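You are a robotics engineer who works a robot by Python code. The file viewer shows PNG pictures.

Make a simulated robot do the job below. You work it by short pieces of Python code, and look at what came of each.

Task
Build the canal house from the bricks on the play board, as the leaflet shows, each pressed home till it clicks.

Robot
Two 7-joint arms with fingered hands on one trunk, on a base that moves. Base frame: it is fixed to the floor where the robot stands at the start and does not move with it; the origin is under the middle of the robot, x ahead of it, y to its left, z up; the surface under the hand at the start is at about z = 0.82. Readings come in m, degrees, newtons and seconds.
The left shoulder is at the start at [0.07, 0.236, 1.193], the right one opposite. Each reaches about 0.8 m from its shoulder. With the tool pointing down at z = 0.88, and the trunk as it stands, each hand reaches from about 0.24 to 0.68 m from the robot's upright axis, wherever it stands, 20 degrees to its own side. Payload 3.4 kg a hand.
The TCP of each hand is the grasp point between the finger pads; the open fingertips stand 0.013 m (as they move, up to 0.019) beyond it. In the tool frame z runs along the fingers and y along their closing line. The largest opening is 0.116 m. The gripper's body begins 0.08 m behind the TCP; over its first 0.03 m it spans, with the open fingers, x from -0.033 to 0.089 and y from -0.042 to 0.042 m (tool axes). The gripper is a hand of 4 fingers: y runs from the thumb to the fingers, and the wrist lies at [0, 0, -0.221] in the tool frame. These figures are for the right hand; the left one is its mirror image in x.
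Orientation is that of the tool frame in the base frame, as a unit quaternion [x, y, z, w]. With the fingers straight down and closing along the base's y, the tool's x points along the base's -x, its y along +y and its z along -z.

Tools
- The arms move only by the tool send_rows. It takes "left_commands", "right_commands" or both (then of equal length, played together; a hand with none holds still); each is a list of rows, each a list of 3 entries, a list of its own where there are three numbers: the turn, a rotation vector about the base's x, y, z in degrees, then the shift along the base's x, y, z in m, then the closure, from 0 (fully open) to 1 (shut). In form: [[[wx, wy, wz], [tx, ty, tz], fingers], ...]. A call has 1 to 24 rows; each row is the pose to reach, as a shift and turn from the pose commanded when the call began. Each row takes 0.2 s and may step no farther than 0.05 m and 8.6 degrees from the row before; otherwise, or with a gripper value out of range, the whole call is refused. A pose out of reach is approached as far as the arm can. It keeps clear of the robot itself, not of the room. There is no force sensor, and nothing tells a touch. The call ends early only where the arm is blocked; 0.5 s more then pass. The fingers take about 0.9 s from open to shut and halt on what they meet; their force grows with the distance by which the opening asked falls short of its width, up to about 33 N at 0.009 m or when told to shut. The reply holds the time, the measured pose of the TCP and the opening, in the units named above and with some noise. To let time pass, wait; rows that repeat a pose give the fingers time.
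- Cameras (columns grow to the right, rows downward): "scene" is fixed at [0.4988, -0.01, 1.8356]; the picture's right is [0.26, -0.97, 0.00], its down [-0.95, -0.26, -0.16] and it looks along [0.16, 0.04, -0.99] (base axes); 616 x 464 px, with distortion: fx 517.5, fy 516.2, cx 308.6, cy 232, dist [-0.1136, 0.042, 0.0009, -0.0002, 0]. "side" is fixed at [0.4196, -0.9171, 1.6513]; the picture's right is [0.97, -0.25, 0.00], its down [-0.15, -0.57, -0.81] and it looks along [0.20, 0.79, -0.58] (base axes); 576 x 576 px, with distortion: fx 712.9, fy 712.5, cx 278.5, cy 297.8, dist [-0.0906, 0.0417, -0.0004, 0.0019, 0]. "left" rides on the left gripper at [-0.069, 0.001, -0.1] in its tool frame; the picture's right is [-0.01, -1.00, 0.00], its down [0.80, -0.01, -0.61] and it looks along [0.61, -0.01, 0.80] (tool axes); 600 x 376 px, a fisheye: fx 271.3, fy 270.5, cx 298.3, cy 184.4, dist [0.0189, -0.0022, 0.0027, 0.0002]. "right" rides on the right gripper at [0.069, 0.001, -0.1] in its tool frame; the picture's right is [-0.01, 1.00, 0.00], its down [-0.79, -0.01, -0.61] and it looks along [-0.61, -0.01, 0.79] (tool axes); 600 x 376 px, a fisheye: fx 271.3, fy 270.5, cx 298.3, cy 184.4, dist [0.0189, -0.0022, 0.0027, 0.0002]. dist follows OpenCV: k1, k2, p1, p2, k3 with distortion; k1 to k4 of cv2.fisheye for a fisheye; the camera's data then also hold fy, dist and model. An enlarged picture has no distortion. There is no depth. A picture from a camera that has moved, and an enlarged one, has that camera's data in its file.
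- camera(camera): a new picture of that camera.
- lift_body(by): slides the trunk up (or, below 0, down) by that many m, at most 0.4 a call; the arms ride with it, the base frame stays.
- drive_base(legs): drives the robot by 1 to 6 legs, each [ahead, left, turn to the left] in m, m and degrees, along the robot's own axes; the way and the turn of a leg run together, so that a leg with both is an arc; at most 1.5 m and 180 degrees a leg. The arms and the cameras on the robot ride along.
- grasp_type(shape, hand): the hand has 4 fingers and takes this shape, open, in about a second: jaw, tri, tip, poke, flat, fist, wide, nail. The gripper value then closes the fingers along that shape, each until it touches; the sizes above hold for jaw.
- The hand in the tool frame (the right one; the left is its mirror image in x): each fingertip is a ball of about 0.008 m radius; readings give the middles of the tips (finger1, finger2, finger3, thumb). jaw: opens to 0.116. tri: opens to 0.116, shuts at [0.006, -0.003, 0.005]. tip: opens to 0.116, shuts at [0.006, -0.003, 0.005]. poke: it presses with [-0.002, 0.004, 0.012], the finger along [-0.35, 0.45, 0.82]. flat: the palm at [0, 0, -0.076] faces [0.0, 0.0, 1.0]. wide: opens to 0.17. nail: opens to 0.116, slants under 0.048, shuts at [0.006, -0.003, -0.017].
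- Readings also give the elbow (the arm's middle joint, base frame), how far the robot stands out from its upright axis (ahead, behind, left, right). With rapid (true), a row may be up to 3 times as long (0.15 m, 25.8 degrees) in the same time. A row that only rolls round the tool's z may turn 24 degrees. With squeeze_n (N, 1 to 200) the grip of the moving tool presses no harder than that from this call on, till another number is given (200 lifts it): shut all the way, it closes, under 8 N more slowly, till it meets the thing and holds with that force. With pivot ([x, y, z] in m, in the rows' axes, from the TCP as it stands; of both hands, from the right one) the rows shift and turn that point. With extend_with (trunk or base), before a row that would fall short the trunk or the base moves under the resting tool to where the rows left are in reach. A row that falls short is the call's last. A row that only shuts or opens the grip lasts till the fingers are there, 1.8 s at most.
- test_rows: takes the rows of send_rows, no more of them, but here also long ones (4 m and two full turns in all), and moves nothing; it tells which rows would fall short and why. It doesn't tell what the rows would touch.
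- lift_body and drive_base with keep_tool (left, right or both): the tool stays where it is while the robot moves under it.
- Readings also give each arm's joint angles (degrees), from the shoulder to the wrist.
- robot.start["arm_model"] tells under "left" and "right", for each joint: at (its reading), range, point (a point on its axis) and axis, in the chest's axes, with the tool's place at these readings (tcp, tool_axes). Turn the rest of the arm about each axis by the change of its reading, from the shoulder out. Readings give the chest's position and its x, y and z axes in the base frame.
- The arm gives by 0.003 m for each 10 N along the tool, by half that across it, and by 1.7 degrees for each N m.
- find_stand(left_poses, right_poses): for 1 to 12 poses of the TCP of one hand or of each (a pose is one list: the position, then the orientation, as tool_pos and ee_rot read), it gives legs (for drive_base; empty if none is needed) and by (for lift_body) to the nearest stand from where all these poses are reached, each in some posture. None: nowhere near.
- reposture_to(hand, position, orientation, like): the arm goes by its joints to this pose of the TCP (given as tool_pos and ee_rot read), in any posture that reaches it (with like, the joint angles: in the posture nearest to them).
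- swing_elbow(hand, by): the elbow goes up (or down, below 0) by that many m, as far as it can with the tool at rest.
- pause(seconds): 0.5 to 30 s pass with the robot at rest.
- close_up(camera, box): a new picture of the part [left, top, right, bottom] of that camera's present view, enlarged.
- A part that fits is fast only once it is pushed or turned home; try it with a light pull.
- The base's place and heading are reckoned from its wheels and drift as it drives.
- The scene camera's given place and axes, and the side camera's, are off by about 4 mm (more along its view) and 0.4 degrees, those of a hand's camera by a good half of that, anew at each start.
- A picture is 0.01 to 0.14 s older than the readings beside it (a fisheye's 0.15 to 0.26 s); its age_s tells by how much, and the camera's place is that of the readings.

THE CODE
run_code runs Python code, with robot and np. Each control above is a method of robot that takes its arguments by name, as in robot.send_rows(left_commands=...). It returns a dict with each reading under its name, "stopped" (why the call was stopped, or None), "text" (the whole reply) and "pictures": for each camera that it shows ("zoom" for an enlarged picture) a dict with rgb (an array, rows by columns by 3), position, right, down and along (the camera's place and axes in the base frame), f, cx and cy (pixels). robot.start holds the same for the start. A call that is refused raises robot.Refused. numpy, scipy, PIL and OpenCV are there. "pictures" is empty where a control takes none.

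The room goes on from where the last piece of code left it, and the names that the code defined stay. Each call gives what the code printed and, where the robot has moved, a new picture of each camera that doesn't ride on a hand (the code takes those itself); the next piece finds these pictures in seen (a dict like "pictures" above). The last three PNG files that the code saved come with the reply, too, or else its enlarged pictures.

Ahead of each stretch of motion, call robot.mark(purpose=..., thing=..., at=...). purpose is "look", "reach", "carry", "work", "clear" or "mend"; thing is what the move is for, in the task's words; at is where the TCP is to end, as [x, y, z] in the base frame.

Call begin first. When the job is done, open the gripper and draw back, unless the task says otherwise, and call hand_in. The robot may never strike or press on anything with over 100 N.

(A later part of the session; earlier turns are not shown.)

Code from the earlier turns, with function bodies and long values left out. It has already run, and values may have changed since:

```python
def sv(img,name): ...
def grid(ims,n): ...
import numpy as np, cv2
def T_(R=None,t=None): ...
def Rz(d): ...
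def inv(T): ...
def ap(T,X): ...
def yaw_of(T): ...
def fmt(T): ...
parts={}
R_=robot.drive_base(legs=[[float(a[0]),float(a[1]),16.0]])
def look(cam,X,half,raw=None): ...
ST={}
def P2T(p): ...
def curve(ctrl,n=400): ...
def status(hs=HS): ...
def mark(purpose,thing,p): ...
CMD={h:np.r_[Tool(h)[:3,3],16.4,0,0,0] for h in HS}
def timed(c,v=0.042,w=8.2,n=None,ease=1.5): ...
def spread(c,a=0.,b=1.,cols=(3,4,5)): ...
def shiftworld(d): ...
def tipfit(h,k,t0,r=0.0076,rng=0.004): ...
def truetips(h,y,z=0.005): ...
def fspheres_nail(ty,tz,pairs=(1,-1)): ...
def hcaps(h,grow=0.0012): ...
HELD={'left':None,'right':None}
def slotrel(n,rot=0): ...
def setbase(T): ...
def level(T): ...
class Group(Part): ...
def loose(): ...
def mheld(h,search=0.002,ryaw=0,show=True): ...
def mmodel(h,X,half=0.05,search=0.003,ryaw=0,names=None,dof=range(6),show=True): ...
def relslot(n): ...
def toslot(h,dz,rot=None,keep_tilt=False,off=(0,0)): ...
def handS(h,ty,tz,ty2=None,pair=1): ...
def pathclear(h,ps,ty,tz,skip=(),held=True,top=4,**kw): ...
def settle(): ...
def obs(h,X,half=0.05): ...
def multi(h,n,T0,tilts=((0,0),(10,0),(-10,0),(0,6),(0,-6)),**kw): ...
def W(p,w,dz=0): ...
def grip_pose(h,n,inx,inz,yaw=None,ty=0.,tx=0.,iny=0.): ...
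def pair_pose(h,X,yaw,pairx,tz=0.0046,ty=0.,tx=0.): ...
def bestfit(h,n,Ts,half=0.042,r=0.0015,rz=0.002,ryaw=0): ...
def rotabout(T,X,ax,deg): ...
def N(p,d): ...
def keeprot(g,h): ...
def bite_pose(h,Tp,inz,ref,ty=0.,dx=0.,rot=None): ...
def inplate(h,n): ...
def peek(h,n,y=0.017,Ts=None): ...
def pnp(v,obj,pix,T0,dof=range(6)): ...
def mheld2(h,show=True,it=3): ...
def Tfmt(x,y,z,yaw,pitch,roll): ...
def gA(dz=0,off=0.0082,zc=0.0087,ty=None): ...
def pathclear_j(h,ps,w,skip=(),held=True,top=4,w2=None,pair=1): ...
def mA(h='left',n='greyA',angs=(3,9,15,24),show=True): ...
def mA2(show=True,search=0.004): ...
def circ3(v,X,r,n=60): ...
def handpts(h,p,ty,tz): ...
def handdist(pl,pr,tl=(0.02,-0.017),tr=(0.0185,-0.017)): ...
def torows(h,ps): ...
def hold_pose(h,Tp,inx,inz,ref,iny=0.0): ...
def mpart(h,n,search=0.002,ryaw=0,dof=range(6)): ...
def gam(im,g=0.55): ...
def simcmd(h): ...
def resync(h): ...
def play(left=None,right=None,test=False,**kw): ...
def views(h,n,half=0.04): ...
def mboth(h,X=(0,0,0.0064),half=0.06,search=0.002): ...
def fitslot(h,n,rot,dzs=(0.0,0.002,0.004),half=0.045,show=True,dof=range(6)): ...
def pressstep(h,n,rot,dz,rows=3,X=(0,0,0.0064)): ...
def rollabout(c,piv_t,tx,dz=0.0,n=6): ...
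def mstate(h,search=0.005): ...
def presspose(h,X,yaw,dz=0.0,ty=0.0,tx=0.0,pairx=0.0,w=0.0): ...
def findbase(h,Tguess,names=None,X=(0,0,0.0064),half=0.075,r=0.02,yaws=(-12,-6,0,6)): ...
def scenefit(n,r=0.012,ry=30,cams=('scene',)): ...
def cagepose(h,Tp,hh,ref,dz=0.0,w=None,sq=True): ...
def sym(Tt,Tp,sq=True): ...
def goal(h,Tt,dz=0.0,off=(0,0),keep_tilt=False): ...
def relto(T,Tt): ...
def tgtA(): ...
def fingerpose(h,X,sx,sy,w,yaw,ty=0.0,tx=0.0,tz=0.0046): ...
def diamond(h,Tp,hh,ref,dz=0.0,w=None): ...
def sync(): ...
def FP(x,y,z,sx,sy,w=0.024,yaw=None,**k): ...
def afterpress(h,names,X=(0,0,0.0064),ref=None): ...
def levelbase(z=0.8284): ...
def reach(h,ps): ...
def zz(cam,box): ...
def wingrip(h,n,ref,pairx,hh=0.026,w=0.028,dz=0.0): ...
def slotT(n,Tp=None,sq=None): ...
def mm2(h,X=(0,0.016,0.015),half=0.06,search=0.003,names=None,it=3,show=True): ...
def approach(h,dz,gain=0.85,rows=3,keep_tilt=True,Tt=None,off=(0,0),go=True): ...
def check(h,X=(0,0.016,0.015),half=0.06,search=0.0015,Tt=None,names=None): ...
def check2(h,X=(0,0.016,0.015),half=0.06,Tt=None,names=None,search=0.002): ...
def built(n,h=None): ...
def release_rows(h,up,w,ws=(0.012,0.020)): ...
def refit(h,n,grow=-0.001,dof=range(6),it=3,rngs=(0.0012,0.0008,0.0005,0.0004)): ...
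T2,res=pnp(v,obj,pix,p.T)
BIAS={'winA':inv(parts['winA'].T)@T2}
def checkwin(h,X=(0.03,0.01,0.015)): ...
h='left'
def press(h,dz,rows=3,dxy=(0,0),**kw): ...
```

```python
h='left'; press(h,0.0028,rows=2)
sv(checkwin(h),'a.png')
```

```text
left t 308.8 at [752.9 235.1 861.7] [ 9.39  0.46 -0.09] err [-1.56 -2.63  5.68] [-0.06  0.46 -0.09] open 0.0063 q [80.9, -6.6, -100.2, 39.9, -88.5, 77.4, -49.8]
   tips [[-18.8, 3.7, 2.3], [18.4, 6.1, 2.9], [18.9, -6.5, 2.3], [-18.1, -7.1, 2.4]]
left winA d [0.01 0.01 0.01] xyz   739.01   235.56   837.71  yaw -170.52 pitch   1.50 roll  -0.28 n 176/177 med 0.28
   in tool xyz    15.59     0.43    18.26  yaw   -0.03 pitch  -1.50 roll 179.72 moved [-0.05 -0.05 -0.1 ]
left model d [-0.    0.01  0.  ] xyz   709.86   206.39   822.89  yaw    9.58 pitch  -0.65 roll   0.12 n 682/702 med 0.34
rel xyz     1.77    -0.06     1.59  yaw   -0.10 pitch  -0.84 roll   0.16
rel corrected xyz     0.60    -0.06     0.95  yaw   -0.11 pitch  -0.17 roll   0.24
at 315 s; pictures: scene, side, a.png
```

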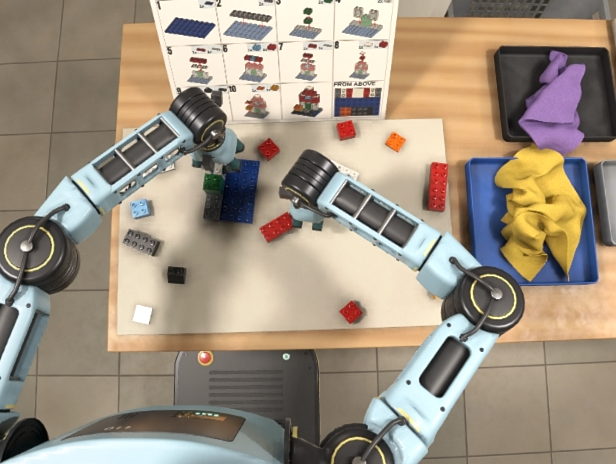

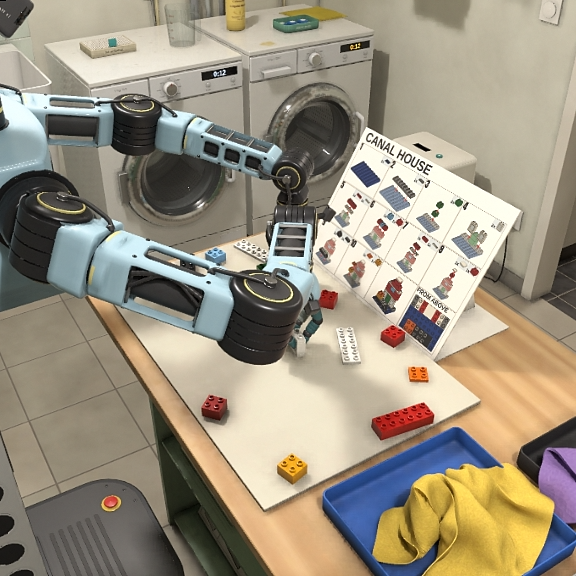

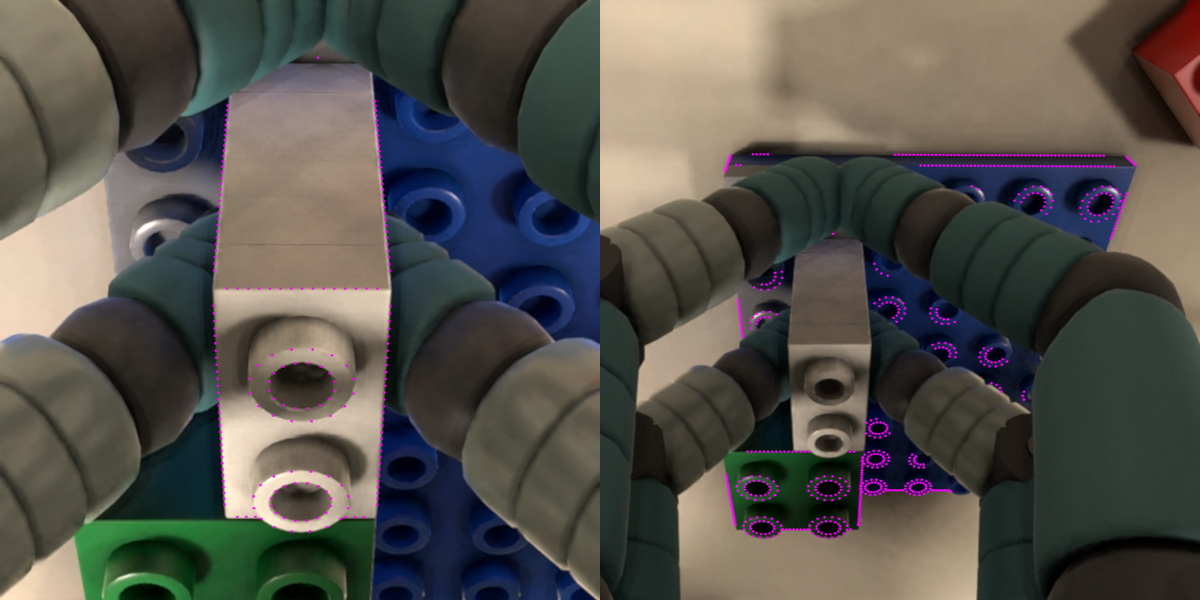

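```python
h='left'; built('winA','left'); levelbase(); 
T=parts['base'].T.copy(); T[:2,3]+=[-0.0022,-0.0018]; setbase(T); print(fmt(T))
relL=release_rows('left',0.0058,0.028,ws=(0.010,0.020))
gL=diamond('left',parts['lblue'].T,0.0125,-15,w=0.024); hL=W(gL,0.024,0.026)
c0=relL[-1]; m1=W(c0,0.028,0.048); m2=hL.copy(); m2[2]=m1[2]+0.004
pl=timed(spread(curve([c0,m1,m1*0.8+m2*0.2+[0,0,0.004,0,0,0,0],m2,hL]),0.25,0.9,cols=(3,6)),v=0.038)
print(len(pl),gL.round(4),pathclear_j('left',pl,0.028),pathclear_j('left',gL,0.024))
h='right'; sync(); Tt=sym(parts['base'].T@slotrel('winB',0),T_(Rz(9.5)),False); g=goal(h,Tt,0.012,off=(-0.005,0)); g[3]=g[3]%360; print(fmt(Tt),g.round(4))
c0=CMD[h]; m1=W(c0,0.002,0.036); m2=g.copy(); m2[2]+=0.022; m2[:2]+=[-0.006,-0.004]
pr=timed(spread(curve([c0,m1,m2,g]),0.12,0.85,cols=(3,4,5)),v=0.036); print(len(pr),pathclear_j('right',pr,0.0))
n=max(len(pl),len(pr)+1); PL=np.vstack([pl]+[pl[-1:]]*(n-len(pl))); PR=np.vstack([[c0]*(n-len(pr)),pr])
print([round(handdist(a,b,(0.022,0.005),(0.008,0.005))) for a,b in zip(PL,PR)])
print(play(left=np.vstack([relL,PL]),right=np.vstack([[c0]*4,PR]),test=True)[:300])
```

```text
xyz   707.66   204.59   828.40  yaw    9.58 pitch   0.00 roll   0.00
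9 [  0.6224   0.3688   0.846  -15.0191   0.       0.       0.7931] {'winA': 3.3, 'greenA': 7.6, 'greenB': 10.6, 'lblue': 14.7} {'board': 3.5, 'lblue': 3.9, 'black': 13.8, 'whiteA': 27.8}
xyz   672.11   222.93   841.20  yaw    9.58 pitch   0.00 roll   0.00 [6.490000e-01 2.184000e-01 8.751000e-01 1.908256e+02 3.154200e+00
 1.685000e-01 9.828000e-01]
15 {'greenA': 5.6, 'greenB': 5.6, 'greyB': 7.6, 'base': 14.0}
[76, 79, 83, 91, 101, 113, 124, 127, 117, 104, 92, 80, 69, 58, 35, 29]
every row is in reach
left fingertips at the last pose, as now bent (base frame): [[0.641, 0.367, 0.869], [0.604, 0.379, 0.868], [0.601, 0.368, 0.869], [0.637, 0.357, 0.869]]
right fingertips at the last pose, as now bent (base frame): [[0.669, 0.216, 0.872], [0.632, 0.209, 0.87], [0.629, 0.221, 0.8
at 317 s; pictures: scene, side
```

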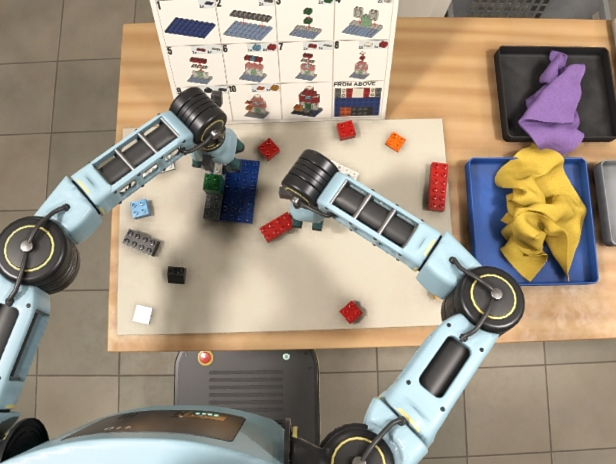

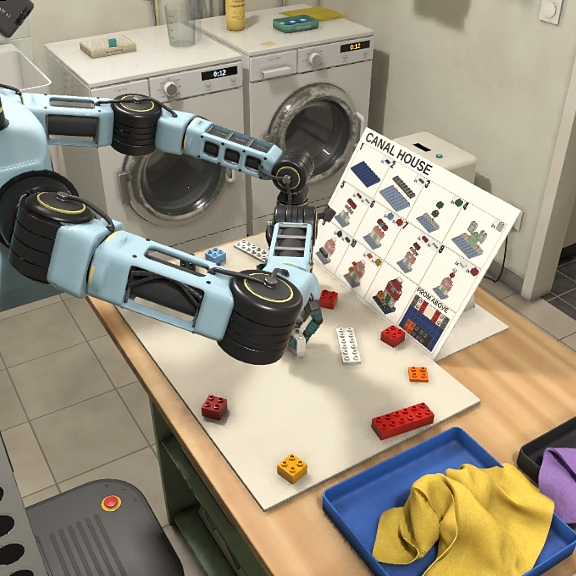

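```python
hL2=hL.copy(); hL2[:2]+=[-0.003,0.018]; hL2[2]+=0.004
c0=relL[-1]; m1=W(c0,0.028,0.048); m2=hL2.copy(); m2[2]=m1[2]+0.004
pl=timed(spread(curve([c0,m1,m1*0.8+m2*0.2+[0,0,0.004,0,0,0,0],m2,hL2]),0.25,0.9,cols=(3,6)),v=0.036)
mark('clear','window',relL[-1]); r=play(left=relL,squeeze_n=8)
mark('carry','window (right hand); left hand toward the light-blue brick',g)
r=play(left=pl,right=pr); settle(); status()
h='right'; sv(check2(h,X=(-0.02,0.01,0.02),half=0.065,search=0.002),'a.png')
```

```text
left t 323.7 at [616.7 386.8 875.9] [-14.93   0.1   -0.11] err [-2.67 -0.09 -0.08] [ 0.09  0.1  -0.11] open 0.0246 q [88.1, 41.5, -105.0, 100.1, -94.4, 74.3, -62.0]
   tips [[-19.2, 20.4, 4.3], [18.6, 19.8, 4.9], [19.0, -20.0, 3.8], [-18.7, -20.4, 5.9]]
right t 323.7 at [647.9 218.8 875.6] [190.71   3.41   0.2 ] err [-1.14  0.35  0.48] [-0.11  0.26  0.03] open 0.0003 q [74.9, 17.9, -90.5, 92.4, -108.2, 85.1, -8.8]
   tips [[18.7, 6.1, 4.2], [-18.9, 5.9, 3.9], [-19.1, -6.6, 3.7], [19.5, -7.8, 4.2]]
right winB d [ 0.01 -0.   -0.01] xyz   667.34   222.68   853.49  yaw    9.50 pitch  -0.15 roll  -0.19 n 185/187 med 0.28
   in tool xyz    17.57    -0.83    22.59  yaw    1.32 pitch  -3.01 roll 179.91 moved [ 0.   -0.01  0.03]
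right model d [0. 0. 0.] xyz   708.60   204.38   828.87  yaw    9.64 pitch   0.35 roll   0.31 n 1332/1347 med 0.35
rel xyz    -5.77     1.08    11.46  yaw   -0.13 pitch  -0.49 roll  -0.50
at 324 s; pictures: scene, side, a.png
```

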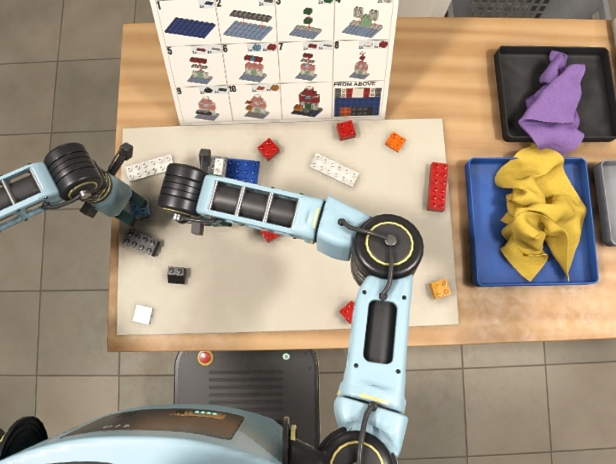

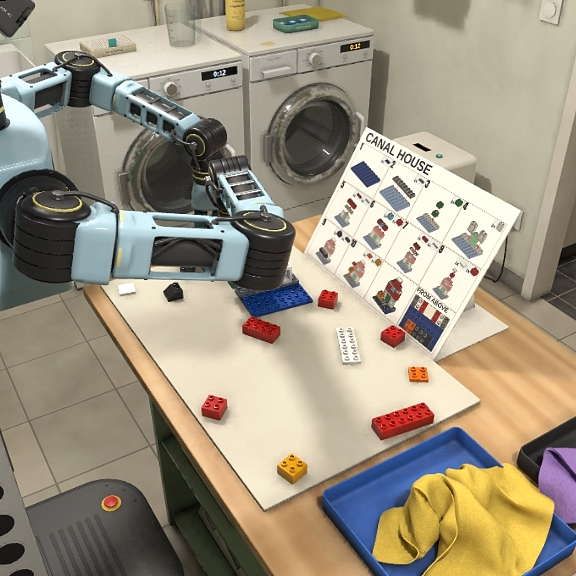

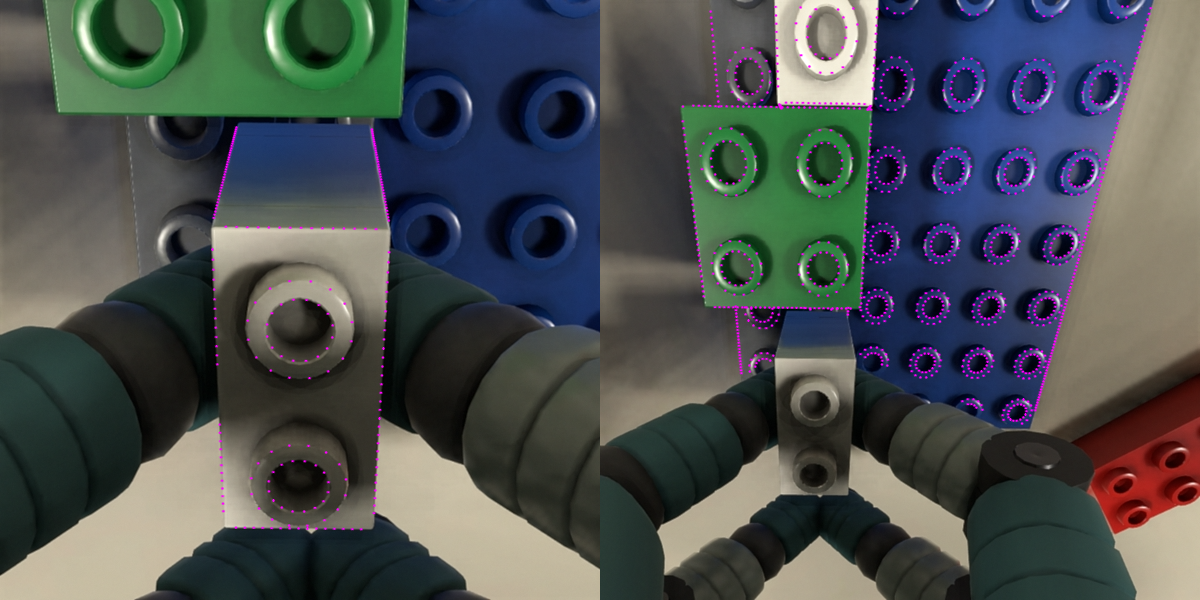

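```python
h='right'; approach(h,0.0062,gain=0.88,off=(0,0))
sv(check2(h,X=(-0.02,0.01,0.02),half=0.065,search=0.0015),'a.png')
```

```text
right t 325.2 at [652.8 218.1 871. ] [1.9064e+02 3.3800e+00 1.7000e-01] err [-1.32 -0.27  1.22] [-0.29  0.23  0.01] open 0.0003 q [74.7, 17.8, -90.6, 90.8, -108.3, 84.5, -10.2]
   tips [[18.7, 6.1, 4.2], [-18.9, 5.9, 3.9], [-19.1, -6.6, 3.7], [19.5, -7.8, 4.2]]
right winB d [0.03 0.01 0.  ] xyz   672.52   222.53   848.20  yaw    9.65 pitch  -0.22 roll  -0.34 n 147/152 med 0.37
   in tool xyz    17.64    -0.70    22.59  yaw    1.27 pitch  -2.94 roll 179.76 moved [ 0.03  0.   -0.01]
right model d [-0.01 -0.    0.01] xyz   707.05   204.41   827.57  yaw    9.75 pitch   0.34 roll   0.24 n 1328/1356 med 0.35
rel xyz     0.91    -0.21     7.54  yaw   -0.10 pitch  -0.56 roll  -0.58
at 325 s; pictures: scene, side, a.png
```

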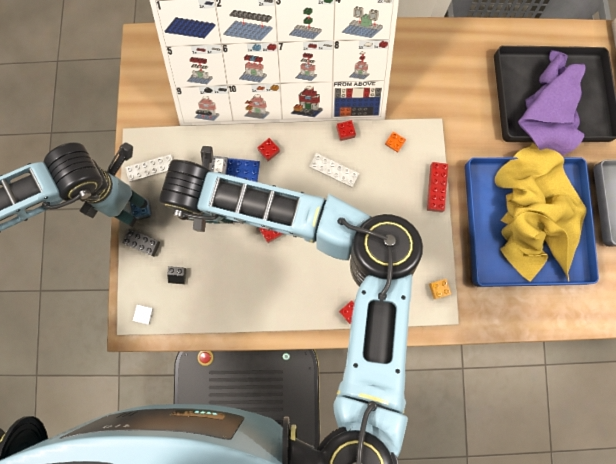

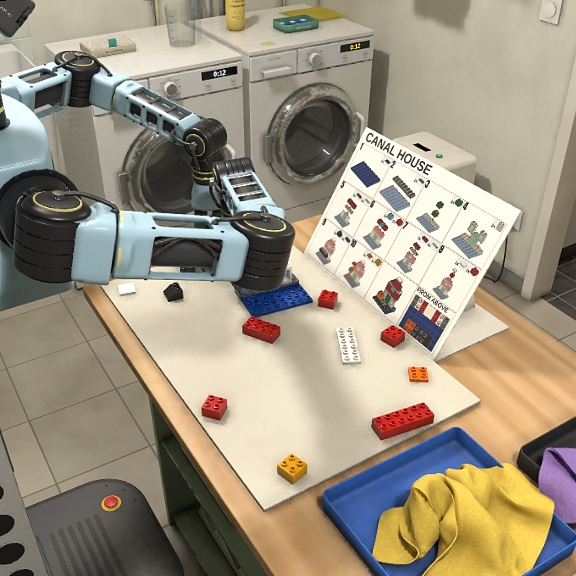

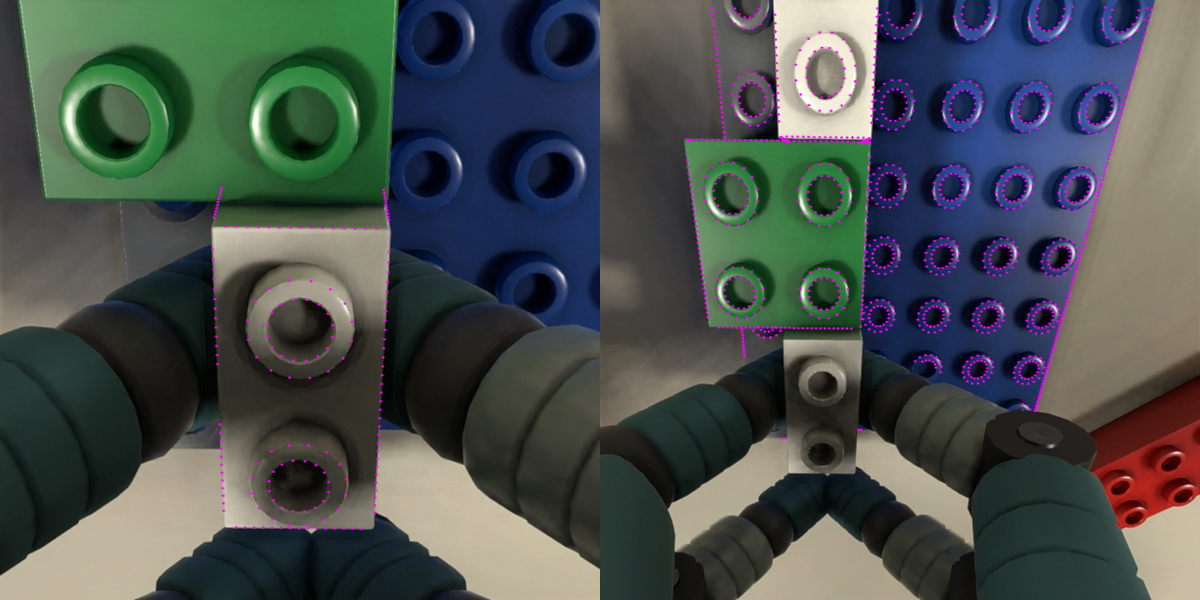

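```python
h='right'; approach(h,0.0015,gain=0.6,rows=2)
sv(check2(h,X=(-0.02,0.01,0.02),half=0.065,search=0.0015),'a.png')
```

```text
right t 326.4 at [654.1 218.  866.7] [1.906e+02 3.510e+00 1.400e-01] err [ 0.58 -0.35  2.91] [-0.4   0.36 -0.03] open 0.0004 q [74.3, 17.6, -91.0, 90.4, -108.8, 83.9, -10.2]
   tips [[18.7, 6.1, 4.2], [-18.9, 5.9, 3.9], [-19.1, -6.6, 3.7], [18.6, -6.6, 3.6]]
right winB d [0.01 0.   0.01] xyz   671.54   222.40   842.90  yaw    9.70 pitch   0.57 roll  -0.49 n 137/140 med 0.38
   in tool xyz    17.26    -0.60    21.83  yaw    1.29 pitch  -3.72 roll 179.61 moved [ 0.    0.   -0.05]
right model d [ 0.  0. -0.] xyz   706.53   204.33   825.92  yaw    9.81 pitch   0.48 roll   0.22 n 1332/1357 med 0.35
rel xyz     0.46    -0.17     3.83  yaw   -0.11 pitch   0.09 roll  -0.71
at 326 s; pictures: scene, side, a.png
```

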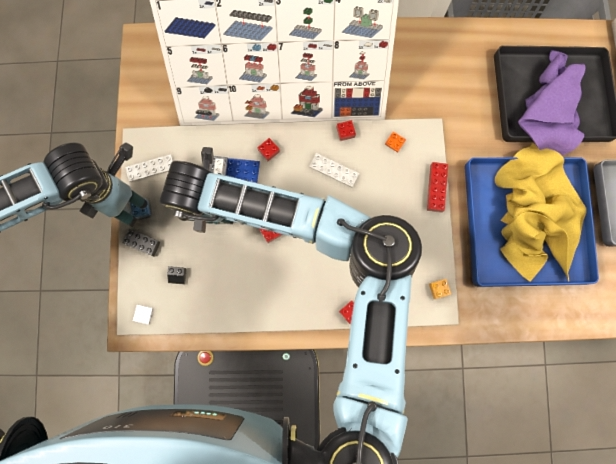

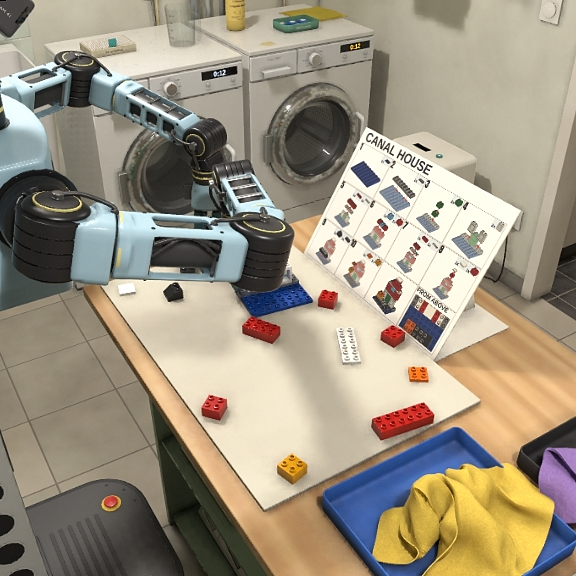

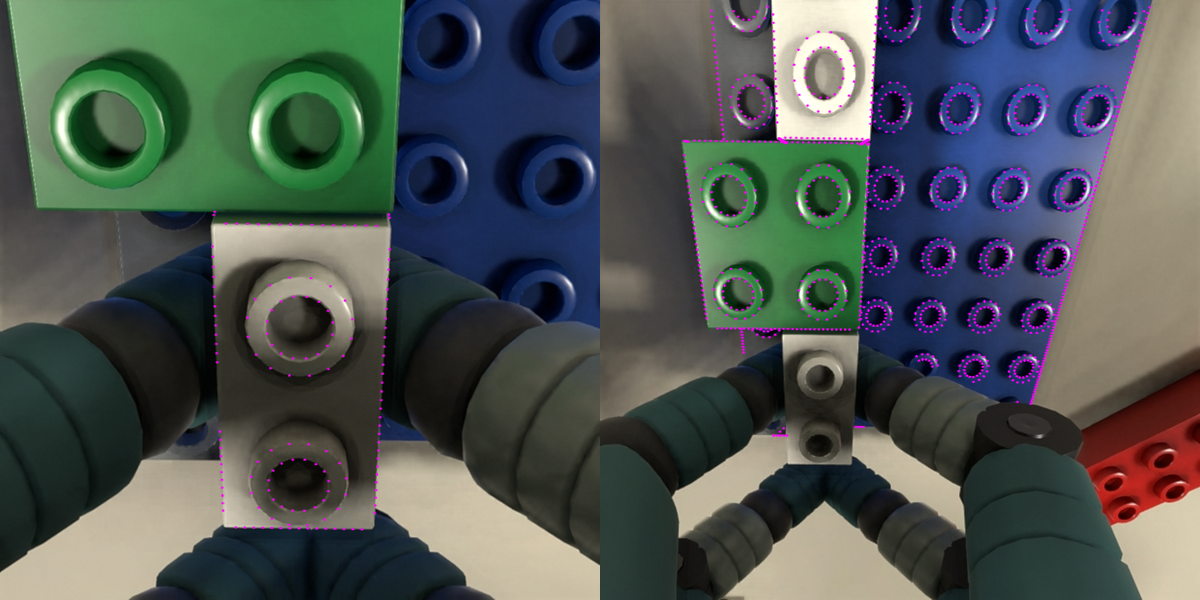

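```python
h='right'; mark('work','window',W(CMD[h],0.002,-0.0085))
press(h,0.0085,rows=4,squeeze_n=14)
sv(check2(h,X=(-0.02,0.01,0.02),half=0.065,search=0.003),'a.png')
```

```text
right t 328.0 at [655.  219.5 862. ] [1.9064e+02 3.8500e+00 1.2000e-01] err [1.49 1.15 6.74] [-0.36  0.7  -0.05] open 0.0005 q [73.9, 17.5, -91.3, 90.0, -109.3, 83.3, -10.3]
   tips [[19.6, 5.1, 3.2], [-18.7, 4.9, 4.2], [-19.0, -4.8, 4.3], [18.6, -6.6, 3.6]]
right winB d [-0. -0. -0.] xyz   671.92   222.73   836.07  yaw    9.75 pitch   0.10 roll   0.23 n 140/142 med 0.43
   in tool xyz    17.79    -0.85    20.19  yaw    1.24 pitch  -3.26 roll -179.67 moved [ 0.11 -0.11 -0.11]
right model d [-0.    0.    0.01] xyz   706.64   204.28   821.45  yaw    9.81 pitch   0.68 roll   0.17 n 1332/1345 med 0.36
rel xyz     0.76     0.14     1.38  yaw   -0.06 pitch  -0.58 roll   0.06
at 328 s; pictures: scene, side, a.png
```

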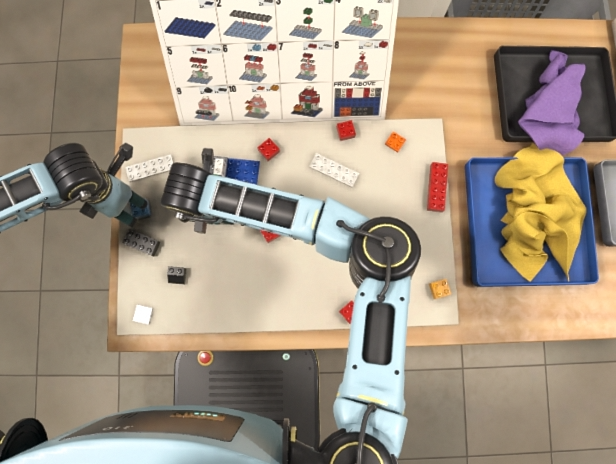

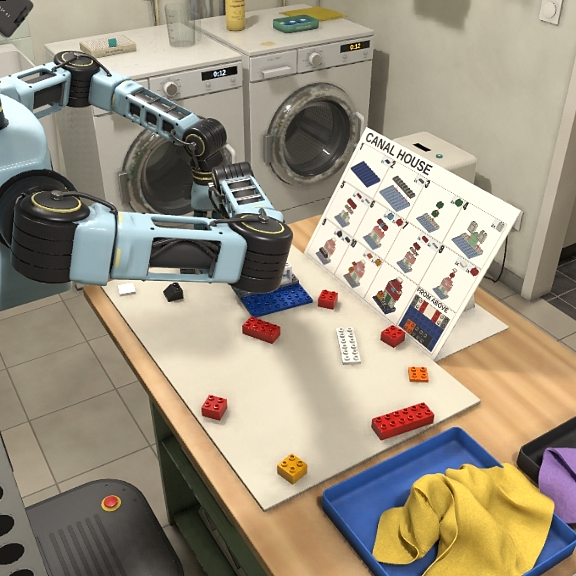

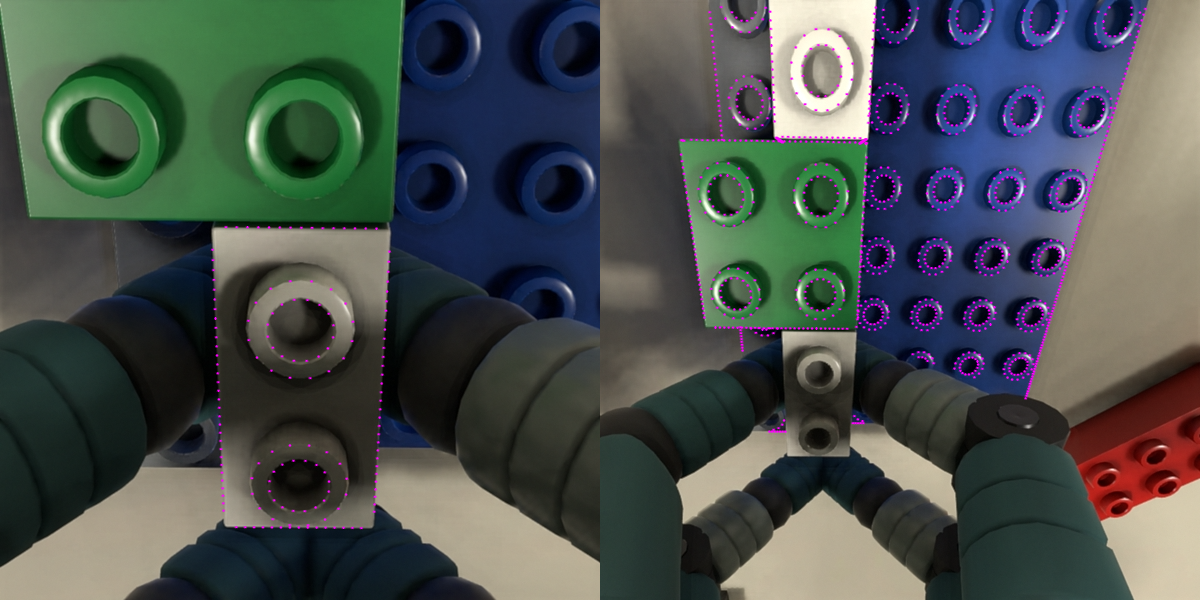

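```python
built('winB','right'); levelbase()
TA=mpart('left','lblue',search=0.004,ryaw=2,dof=(0,1,2,5))
ims=[ST['img','lblue']]+[scenefit(n,r=0.004,ry=6) for n in ('red6','whiteB','redA')]
sv(grid(ims,2),'a.png')
def longgrip(h,n,ref,hh=0.0125,w=0.044,dx=0.0):
    return cagepose(h,parts[n].T@T_(None,[dx,0,0]),hh,ref,0.0,w,sq=False)
gR=longgrip('right','red6',190); hR=W(gR,0.044,0.026); print(gR.round(4),pathclear_j('right',gR,0.044))
Tw=parts['whiteB'].T
for ref in(80,260):
    q=cagepose('right',Tw,0.0125+0.0064,ref,0,0.028,sq=False); mid=W(gR,0.028,0.04); mid[3]=(gR[3]+q[3])/2
    print(q.round(3),reach('right',[W(CMD['right'],0.028,0.05),hR,gR,mid,W(q,0.028,0.02),W(q,0.028,-0.012)]))
print(robot.start['arm_model']['right'].keys() if isinstance(robot.start['arm_model']['right'],dict) else robot.start['arm_model']['right'])
```

```text
left lblue d [ 0.02 -0.01  0.08] xyz   624.61   367.31   829.74  yaw  -59.91 pitch   0.00 roll   0.00 n 214/224 med 0.31
   in tool xyz   -10.12   -17.51    46.26  yaw -135.11 pitch   0.00 roll 180.00
   tips in part [[-20.3, 33.3, 42.0], [-46.7, 6.2, 41.4], [-18.9, -22.3, 42.5], [8.1, 4.0, 40.4]]
red6 xyz   820.02  -186.26   828.00  yaw -171.74 pitch   0.00 roll   0.00 {'n': 767, 'nvis': 774, 'med': 0.2696387040561411} d [ 0.2 -0.3  0. ]
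whiteB xyz   800.58    20.84   828.00  yaw -101.17 pitch   0.00 roll   0.00 {'n': 693, 'nvis': 748, 'med': 0.17688937354555995} d [ 0.2 -0.   0. ]
redA xyz   805.83   157.82   828.00  yaw  -33.96 pitch   0.00 roll   0.00 {'n': 325, 'nvis': 325, 'med': 0.20582449978157874} d [ 0.  -0.1  0. ]
[ 8.200000e-01 -1.863000e-01  8.453000e-01  1.882621e+02  0.000000e+00
  0.000000e+00  6.207000e-01] {'board': 2.8, 'red6': 6.3, 'orange': 61.5, 'leaflet': 123.5}
[8.0100e-01 2.1000e-02 8.5200e-01 7.8835e+01 0.0000e+00 0.0000e+00
 7.5900e-01] every row is in reach
[8.01000e-01 2.10000e-02 8.52000e-01 2.58835e+02 0.00000e+00 0.00000e+00
 7.59000e-01] every row is in reach
dict_keys(['at', 'range', 'point', 'axis', 'slides', 'tcp', 'tool_axes'])
at 328 s; pictures: scene, side, a.png
```

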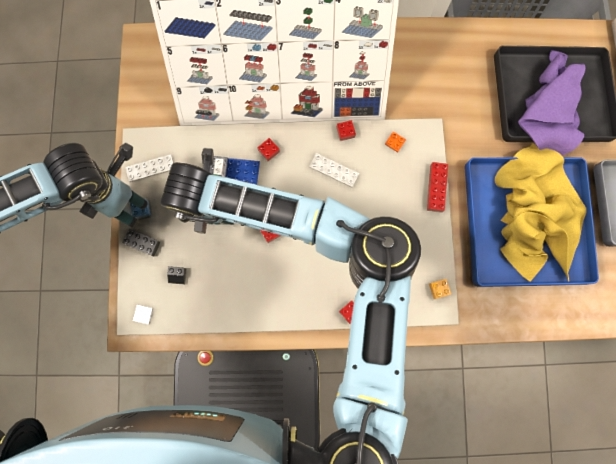

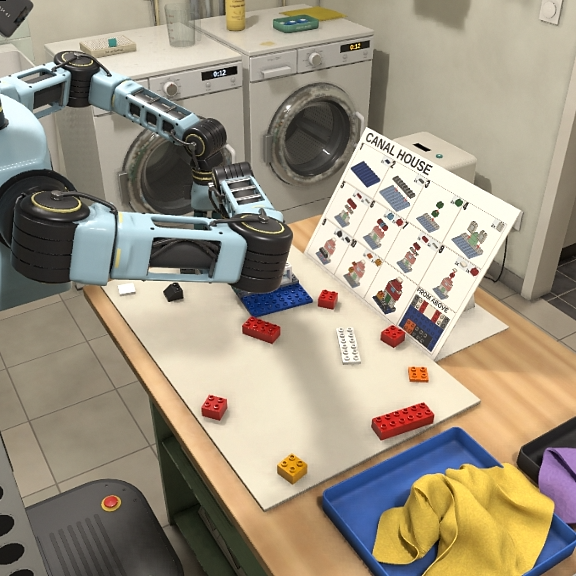

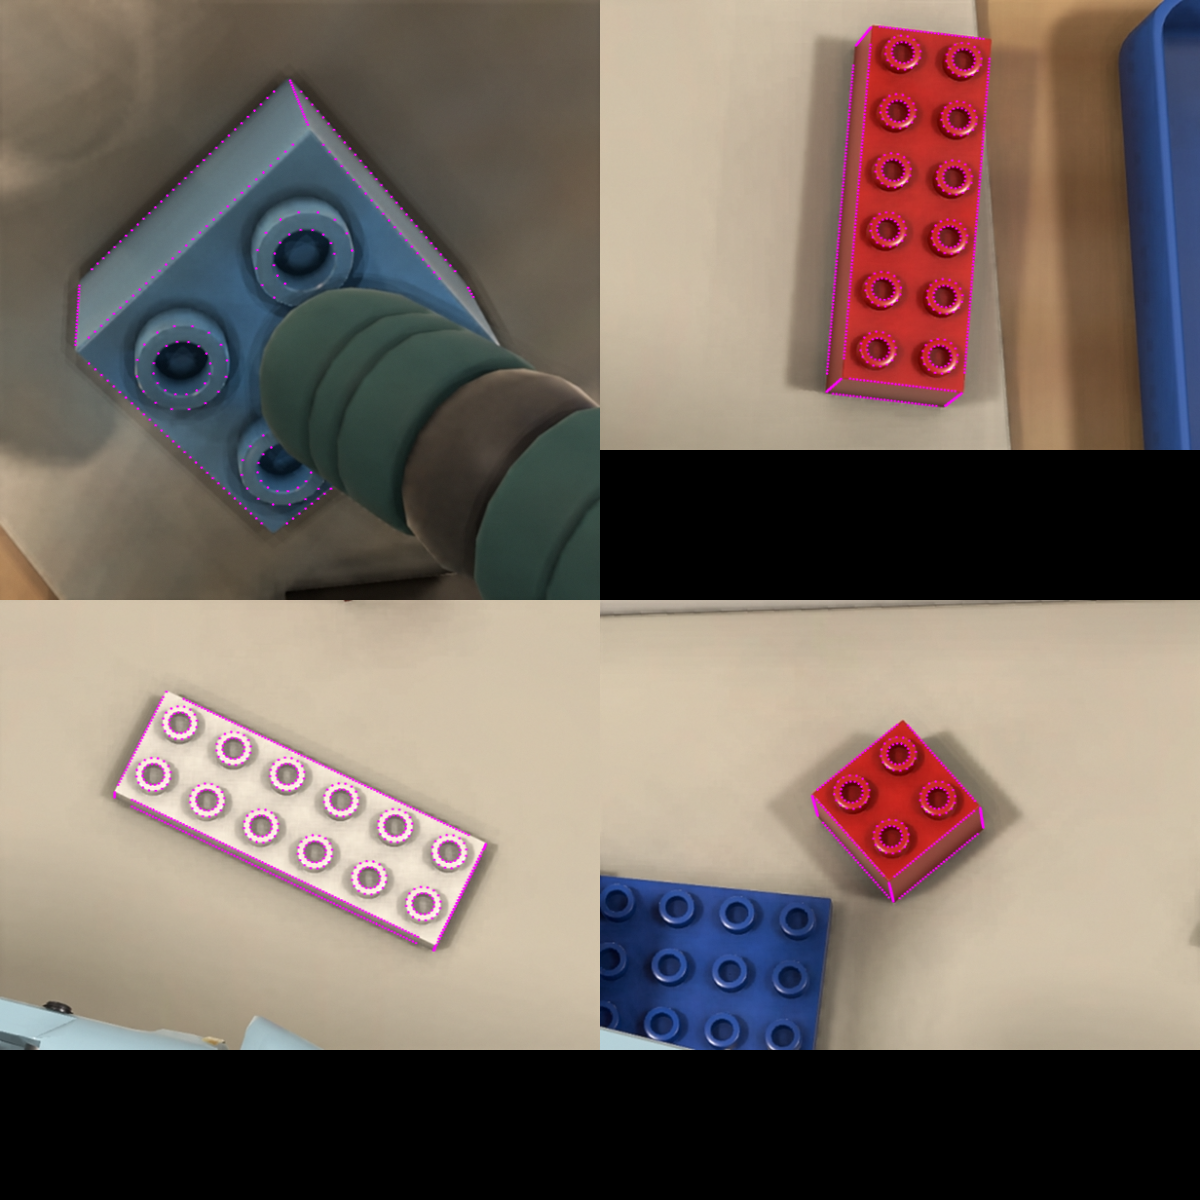

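```python
relR=release_rows('right',0.006,0.028,ws=(0.010,0.020))
c0=relR[-1]; m1=W(c0,0.028,0.052); m2=hR.copy(); m2[2]=m1[2]-0.005
pr=timed(spread(curve([c0,m1,m1*0.92+m2*0.08+[0,0,0.004,0,0,0,0],m2,hR]),0.15,0.9,cols=(3,4,5,6)),v=0.044,ease=2)
gL=diamond('left',parts['lblue'].T,0.0125,-15,w=0.024); hL=W(gL,0.024,0.022)
pl=timed(curve([CMD['left'],hL]),n=4); pl=np.vstack([[CMD['left']]*(len(pr)-4),pl])
print(len(pr),pathclear_j('right',pr[:5],0.028),pathclear_j('right',pr[5:],0.044),pathclear_j('left',pl,0.024))
mark('clear','window',relR[-1]); r=play(right=relR,squeeze_n=8)
mark('reach','long red brick (right hand); light-blue brick (left hand)',hR)
r=play(left=pl,right=pr); settle(); status()
TA=mpart('left','lblue',search=0.003,dof=(0,1,2,5)); TB=mpart('right','red6',search=0.004,ryaw=1.5,dof=(0,1,2,5))
X=ap(parts['base'].T,[0,0.02,0.02]); v1=look('side',X,0.08); v2=look('scene',X,0.08)
sv(grid([ST['img','lblue'],ST['img','red6'],gam(v1.rgb,0.7),gam(v2.rgb,0.7)],2),'a.png')
```

```text
14 {'winB': 3.8, 'greenA': 7.4, 'greenB': 9.2, 'greyB': 14.1} {'red6': 15.2, 'board': 28.8, 'red4': 49.5, 'whiteB': 58.8} {'lblue': 7.9, 'black': 20.1, 'board': 26.5, 'whiteA': 37.0}
left t 334.1 at [623.3 369.3 867.4] [-1.492e+01  1.900e-01 -1.000e-02] err [-1.31  1.94 -1.61] [-0.01  0.19 -0.01] open 0.0246 q [87.0, 38.0, -104.9, 98.2, -95.0, 73.8, -60.1]
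   tips [[-19.2, 20.4, 4.3], [18.6, 19.8, 4.9], [19.0, -20.0, 3.8], [-18.7, -20.4, 5.9]]
right t 334.1 at [ 822.7 -187.1  871.1] [ 1.8785e+02  2.0000e-01 -1.5000e-01] err [ 2.63 -0.87 -0.24] [-0.41  0.2  -0.15] open 0.043 q [71.1, 65.8, -82.4, 76.4, -95.3, 78.5, -70.9]
   tips [[19.1, 30.1, 3.3], [-18.7, 28.9, 5.3], [-19.3, -28.8, 4.7], [19.1, -28.9, 4.7]]
left lblue d [-0.05  0.04 -0.19] xyz   622.89   366.43   830.15  yaw  -59.86 pitch   0.00 roll   0.00 n 269/278 med 0.44
   in tool xyz     1.43    -1.29    38.89  yaw -135.04 pitch   0.00 roll -180.00
   tips in part [[-0.7, 29.9, 34.6], [-27.1, 2.8, 34.0], [0.8, -25.7, 35.1], [27.7, 0.7, 33.0]]
right red6 d [0.03 0.01 0.03] xyz   819.11  -185.41   828.15  yaw -171.26 pitch   0.00 roll   0.00 n 666/688 med 0.21
   in tool xyz    -0.78    -0.98    43.15  yaw  179.52 pitch   0.00 roll 180.00
   tips in part [[-19.6, 31.2, 39.9], [18.2, 29.7, 37.9], [18.3, -28.0, 38.5], [-20.1, -27.8, 38.5]]
at 334 s; pictures: scene, side, a.png
```

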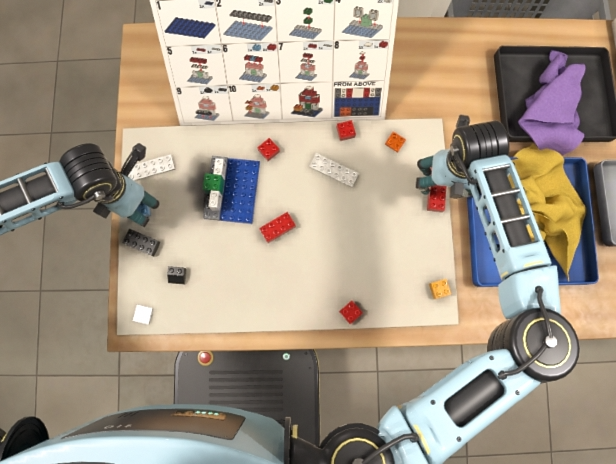

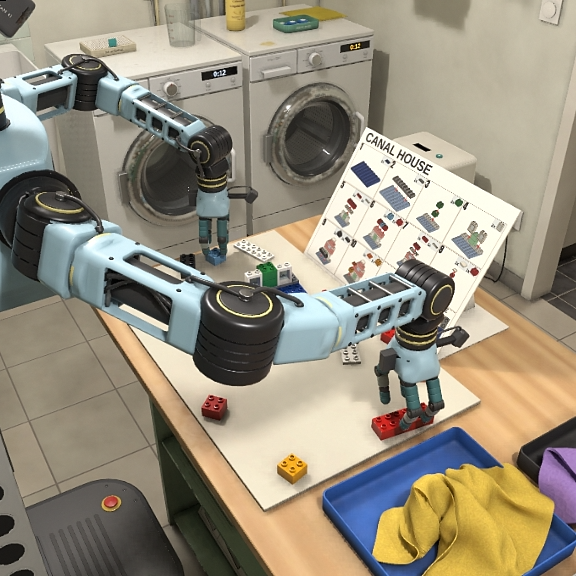

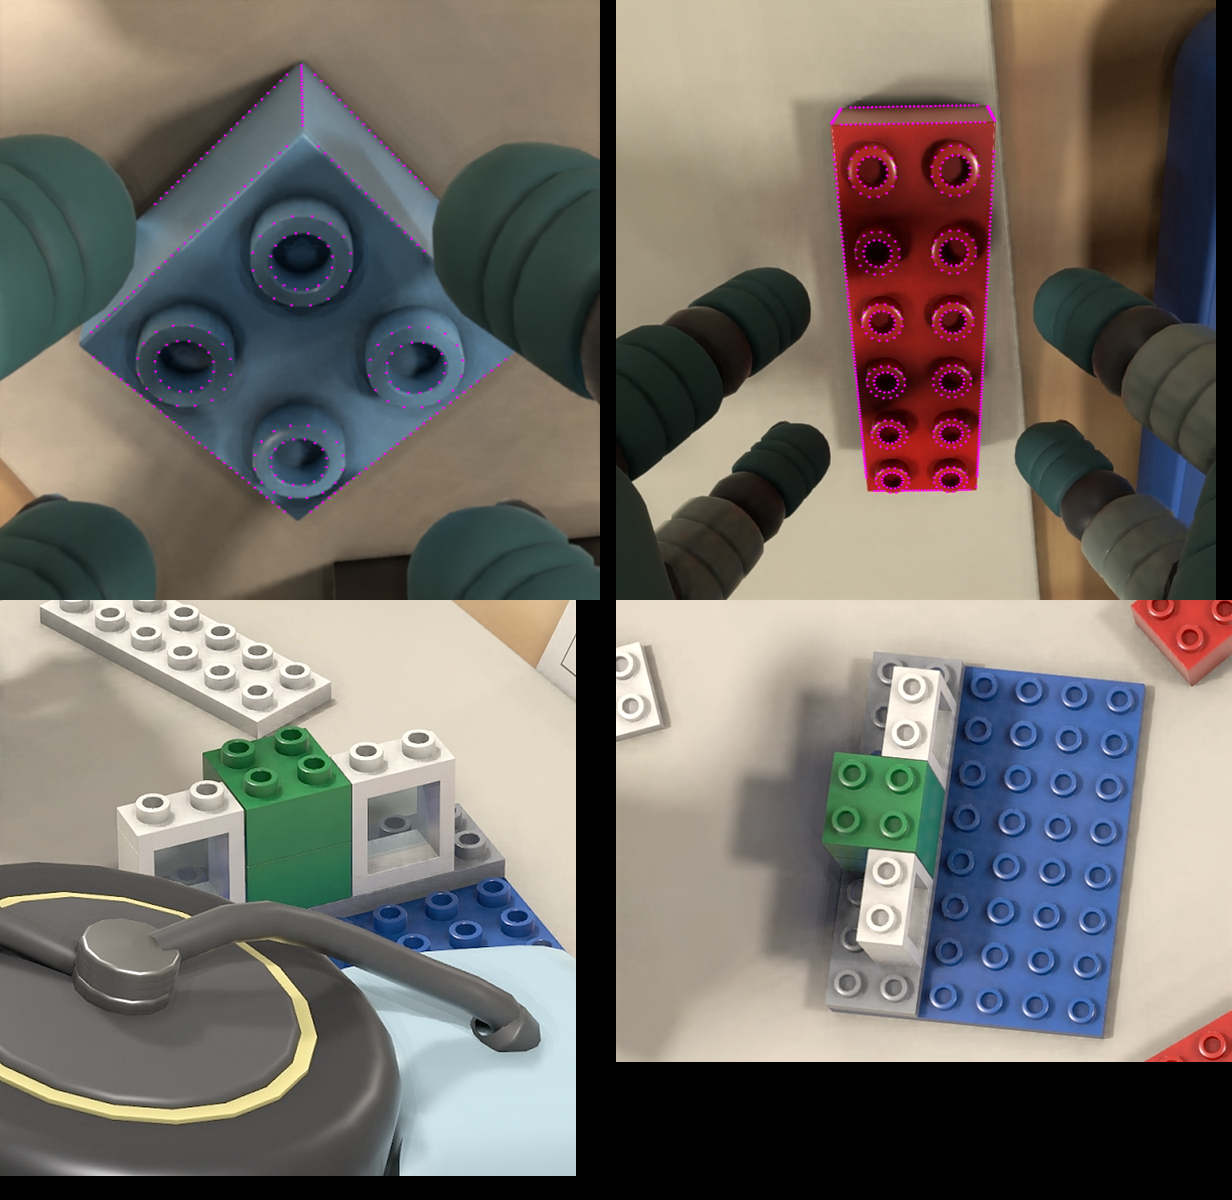

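```python
gL=diamond('left',parts['lblue'].T,0.0120,-15,w=0.024); gR=longgrip('right','red6',190,hh=0.0125)
print(gL.round(4),gR.round(4),pathclear_j('left',gL,0.024),pathclear_j('right',gR,0.044))
def descend(h,g,n=4):
    m=CMD[h].copy(); m[:2]=g[:2]; m[3:6]=g[3:6]; m[2]-=0.008; return timed(curve([CMD[h],m,g]),n=n)
pl=np.vstack([descend('left',gL)]+[W(gL,w) for w in(0.016,0.0115,0.007,0.007)])
pr=np.vstack([descend('right',gR)]+[W(gR,w) for w in(0.036,0.031,0.026,0.026)])
mark('reach','long red brick (right hand); light-blue brick (left hand)',gR)
r=play(left=pl,right=pr,squeeze_n=8); settle(); status()
TA=mpart('left','lblue',search=0.002); TB=mpart('right','red6',search=0.003,ryaw=1.5)
sv(grid([ST['img','lblue'],ST['img','red6']],2),'a.png')
```

```text
[  0.6229   0.3664   0.847  -14.8637   0.       0.       0.7931] [ 8.191000e-01 -1.854000e-01  8.454000e-01  1.887385e+02  0.000000e+00
  0.000000e+00  6.207000e-01] {'lblue': 3.9, 'board': 4.5, 'black': 14.7, 'whiteA': 28.9} {'board': 3.0, 'red6': 6.3, 'orange': 61.5, 'leaflet': 123.5}
left t 337.4 at [621.6 366.9 845.7] [-14.97   0.14  -0.11] err [-1.24  0.48 -1.28] [-0.1   0.14 -0.11] open 0.0149 q [84.7, 37.1, -105.9, 96.9, -96.9, 71.6, -59.8]
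   tips [[-18.7, 11.5, 3.0], [19.0, 7.7, 2.0], [18.6, -12.3, 4.0], [-17.9, -10.7, 2.2]]
right t 337.4 at [ 818.8 -184.8  845.4] [ 1.8832e+02  1.0000e-01 -2.1000e-01] err [-0.28  0.6  -0.06] [-0.42  0.1  -0.21] open 0.0307 q [68.5, 64.6, -83.1, 74.9, -95.6, 75.1, -71.5]
   tips [[18.8, 21.2, 4.7], [-18.9, 21.2, 3.4], [-18.8, -22.0, 4.4], [18.5, -21.7, 3.5]]
left lblue d [ 0.05  0.15 -0.25] xyz   627.14   365.66   833.96  yaw  -60.17 pitch   0.96 roll   3.46 n 165/230 med 0.93
   in tool xyz    -4.30     0.34    13.00  yaw -134.69 pitch  -0.96 roll -176.54
   tips in part [[2.0, 18.7, 8.9], [-21.8, -10.7, 11.3], [-7.3, -24.6, 10.4], [17.2, 2.6, 11.0]]
right red6 d [-0.   -0.02 -0.01] xyz   820.29  -184.90   828.28  yaw -171.37 pitch   0.24 roll   0.38 n 637/654 med 0.26
   in tool xyz     1.25    -0.32    17.16  yaw -179.89 pitch  -0.24 roll -179.62
   tips in part [[-17.6, 21.6, 12.2], [20.0, 21.7, 13.7], [20.0, -21.6, 13.0], [-17.3, -21.3, 13.7]]
at 337 s; pictures: scene, side, a.png
```

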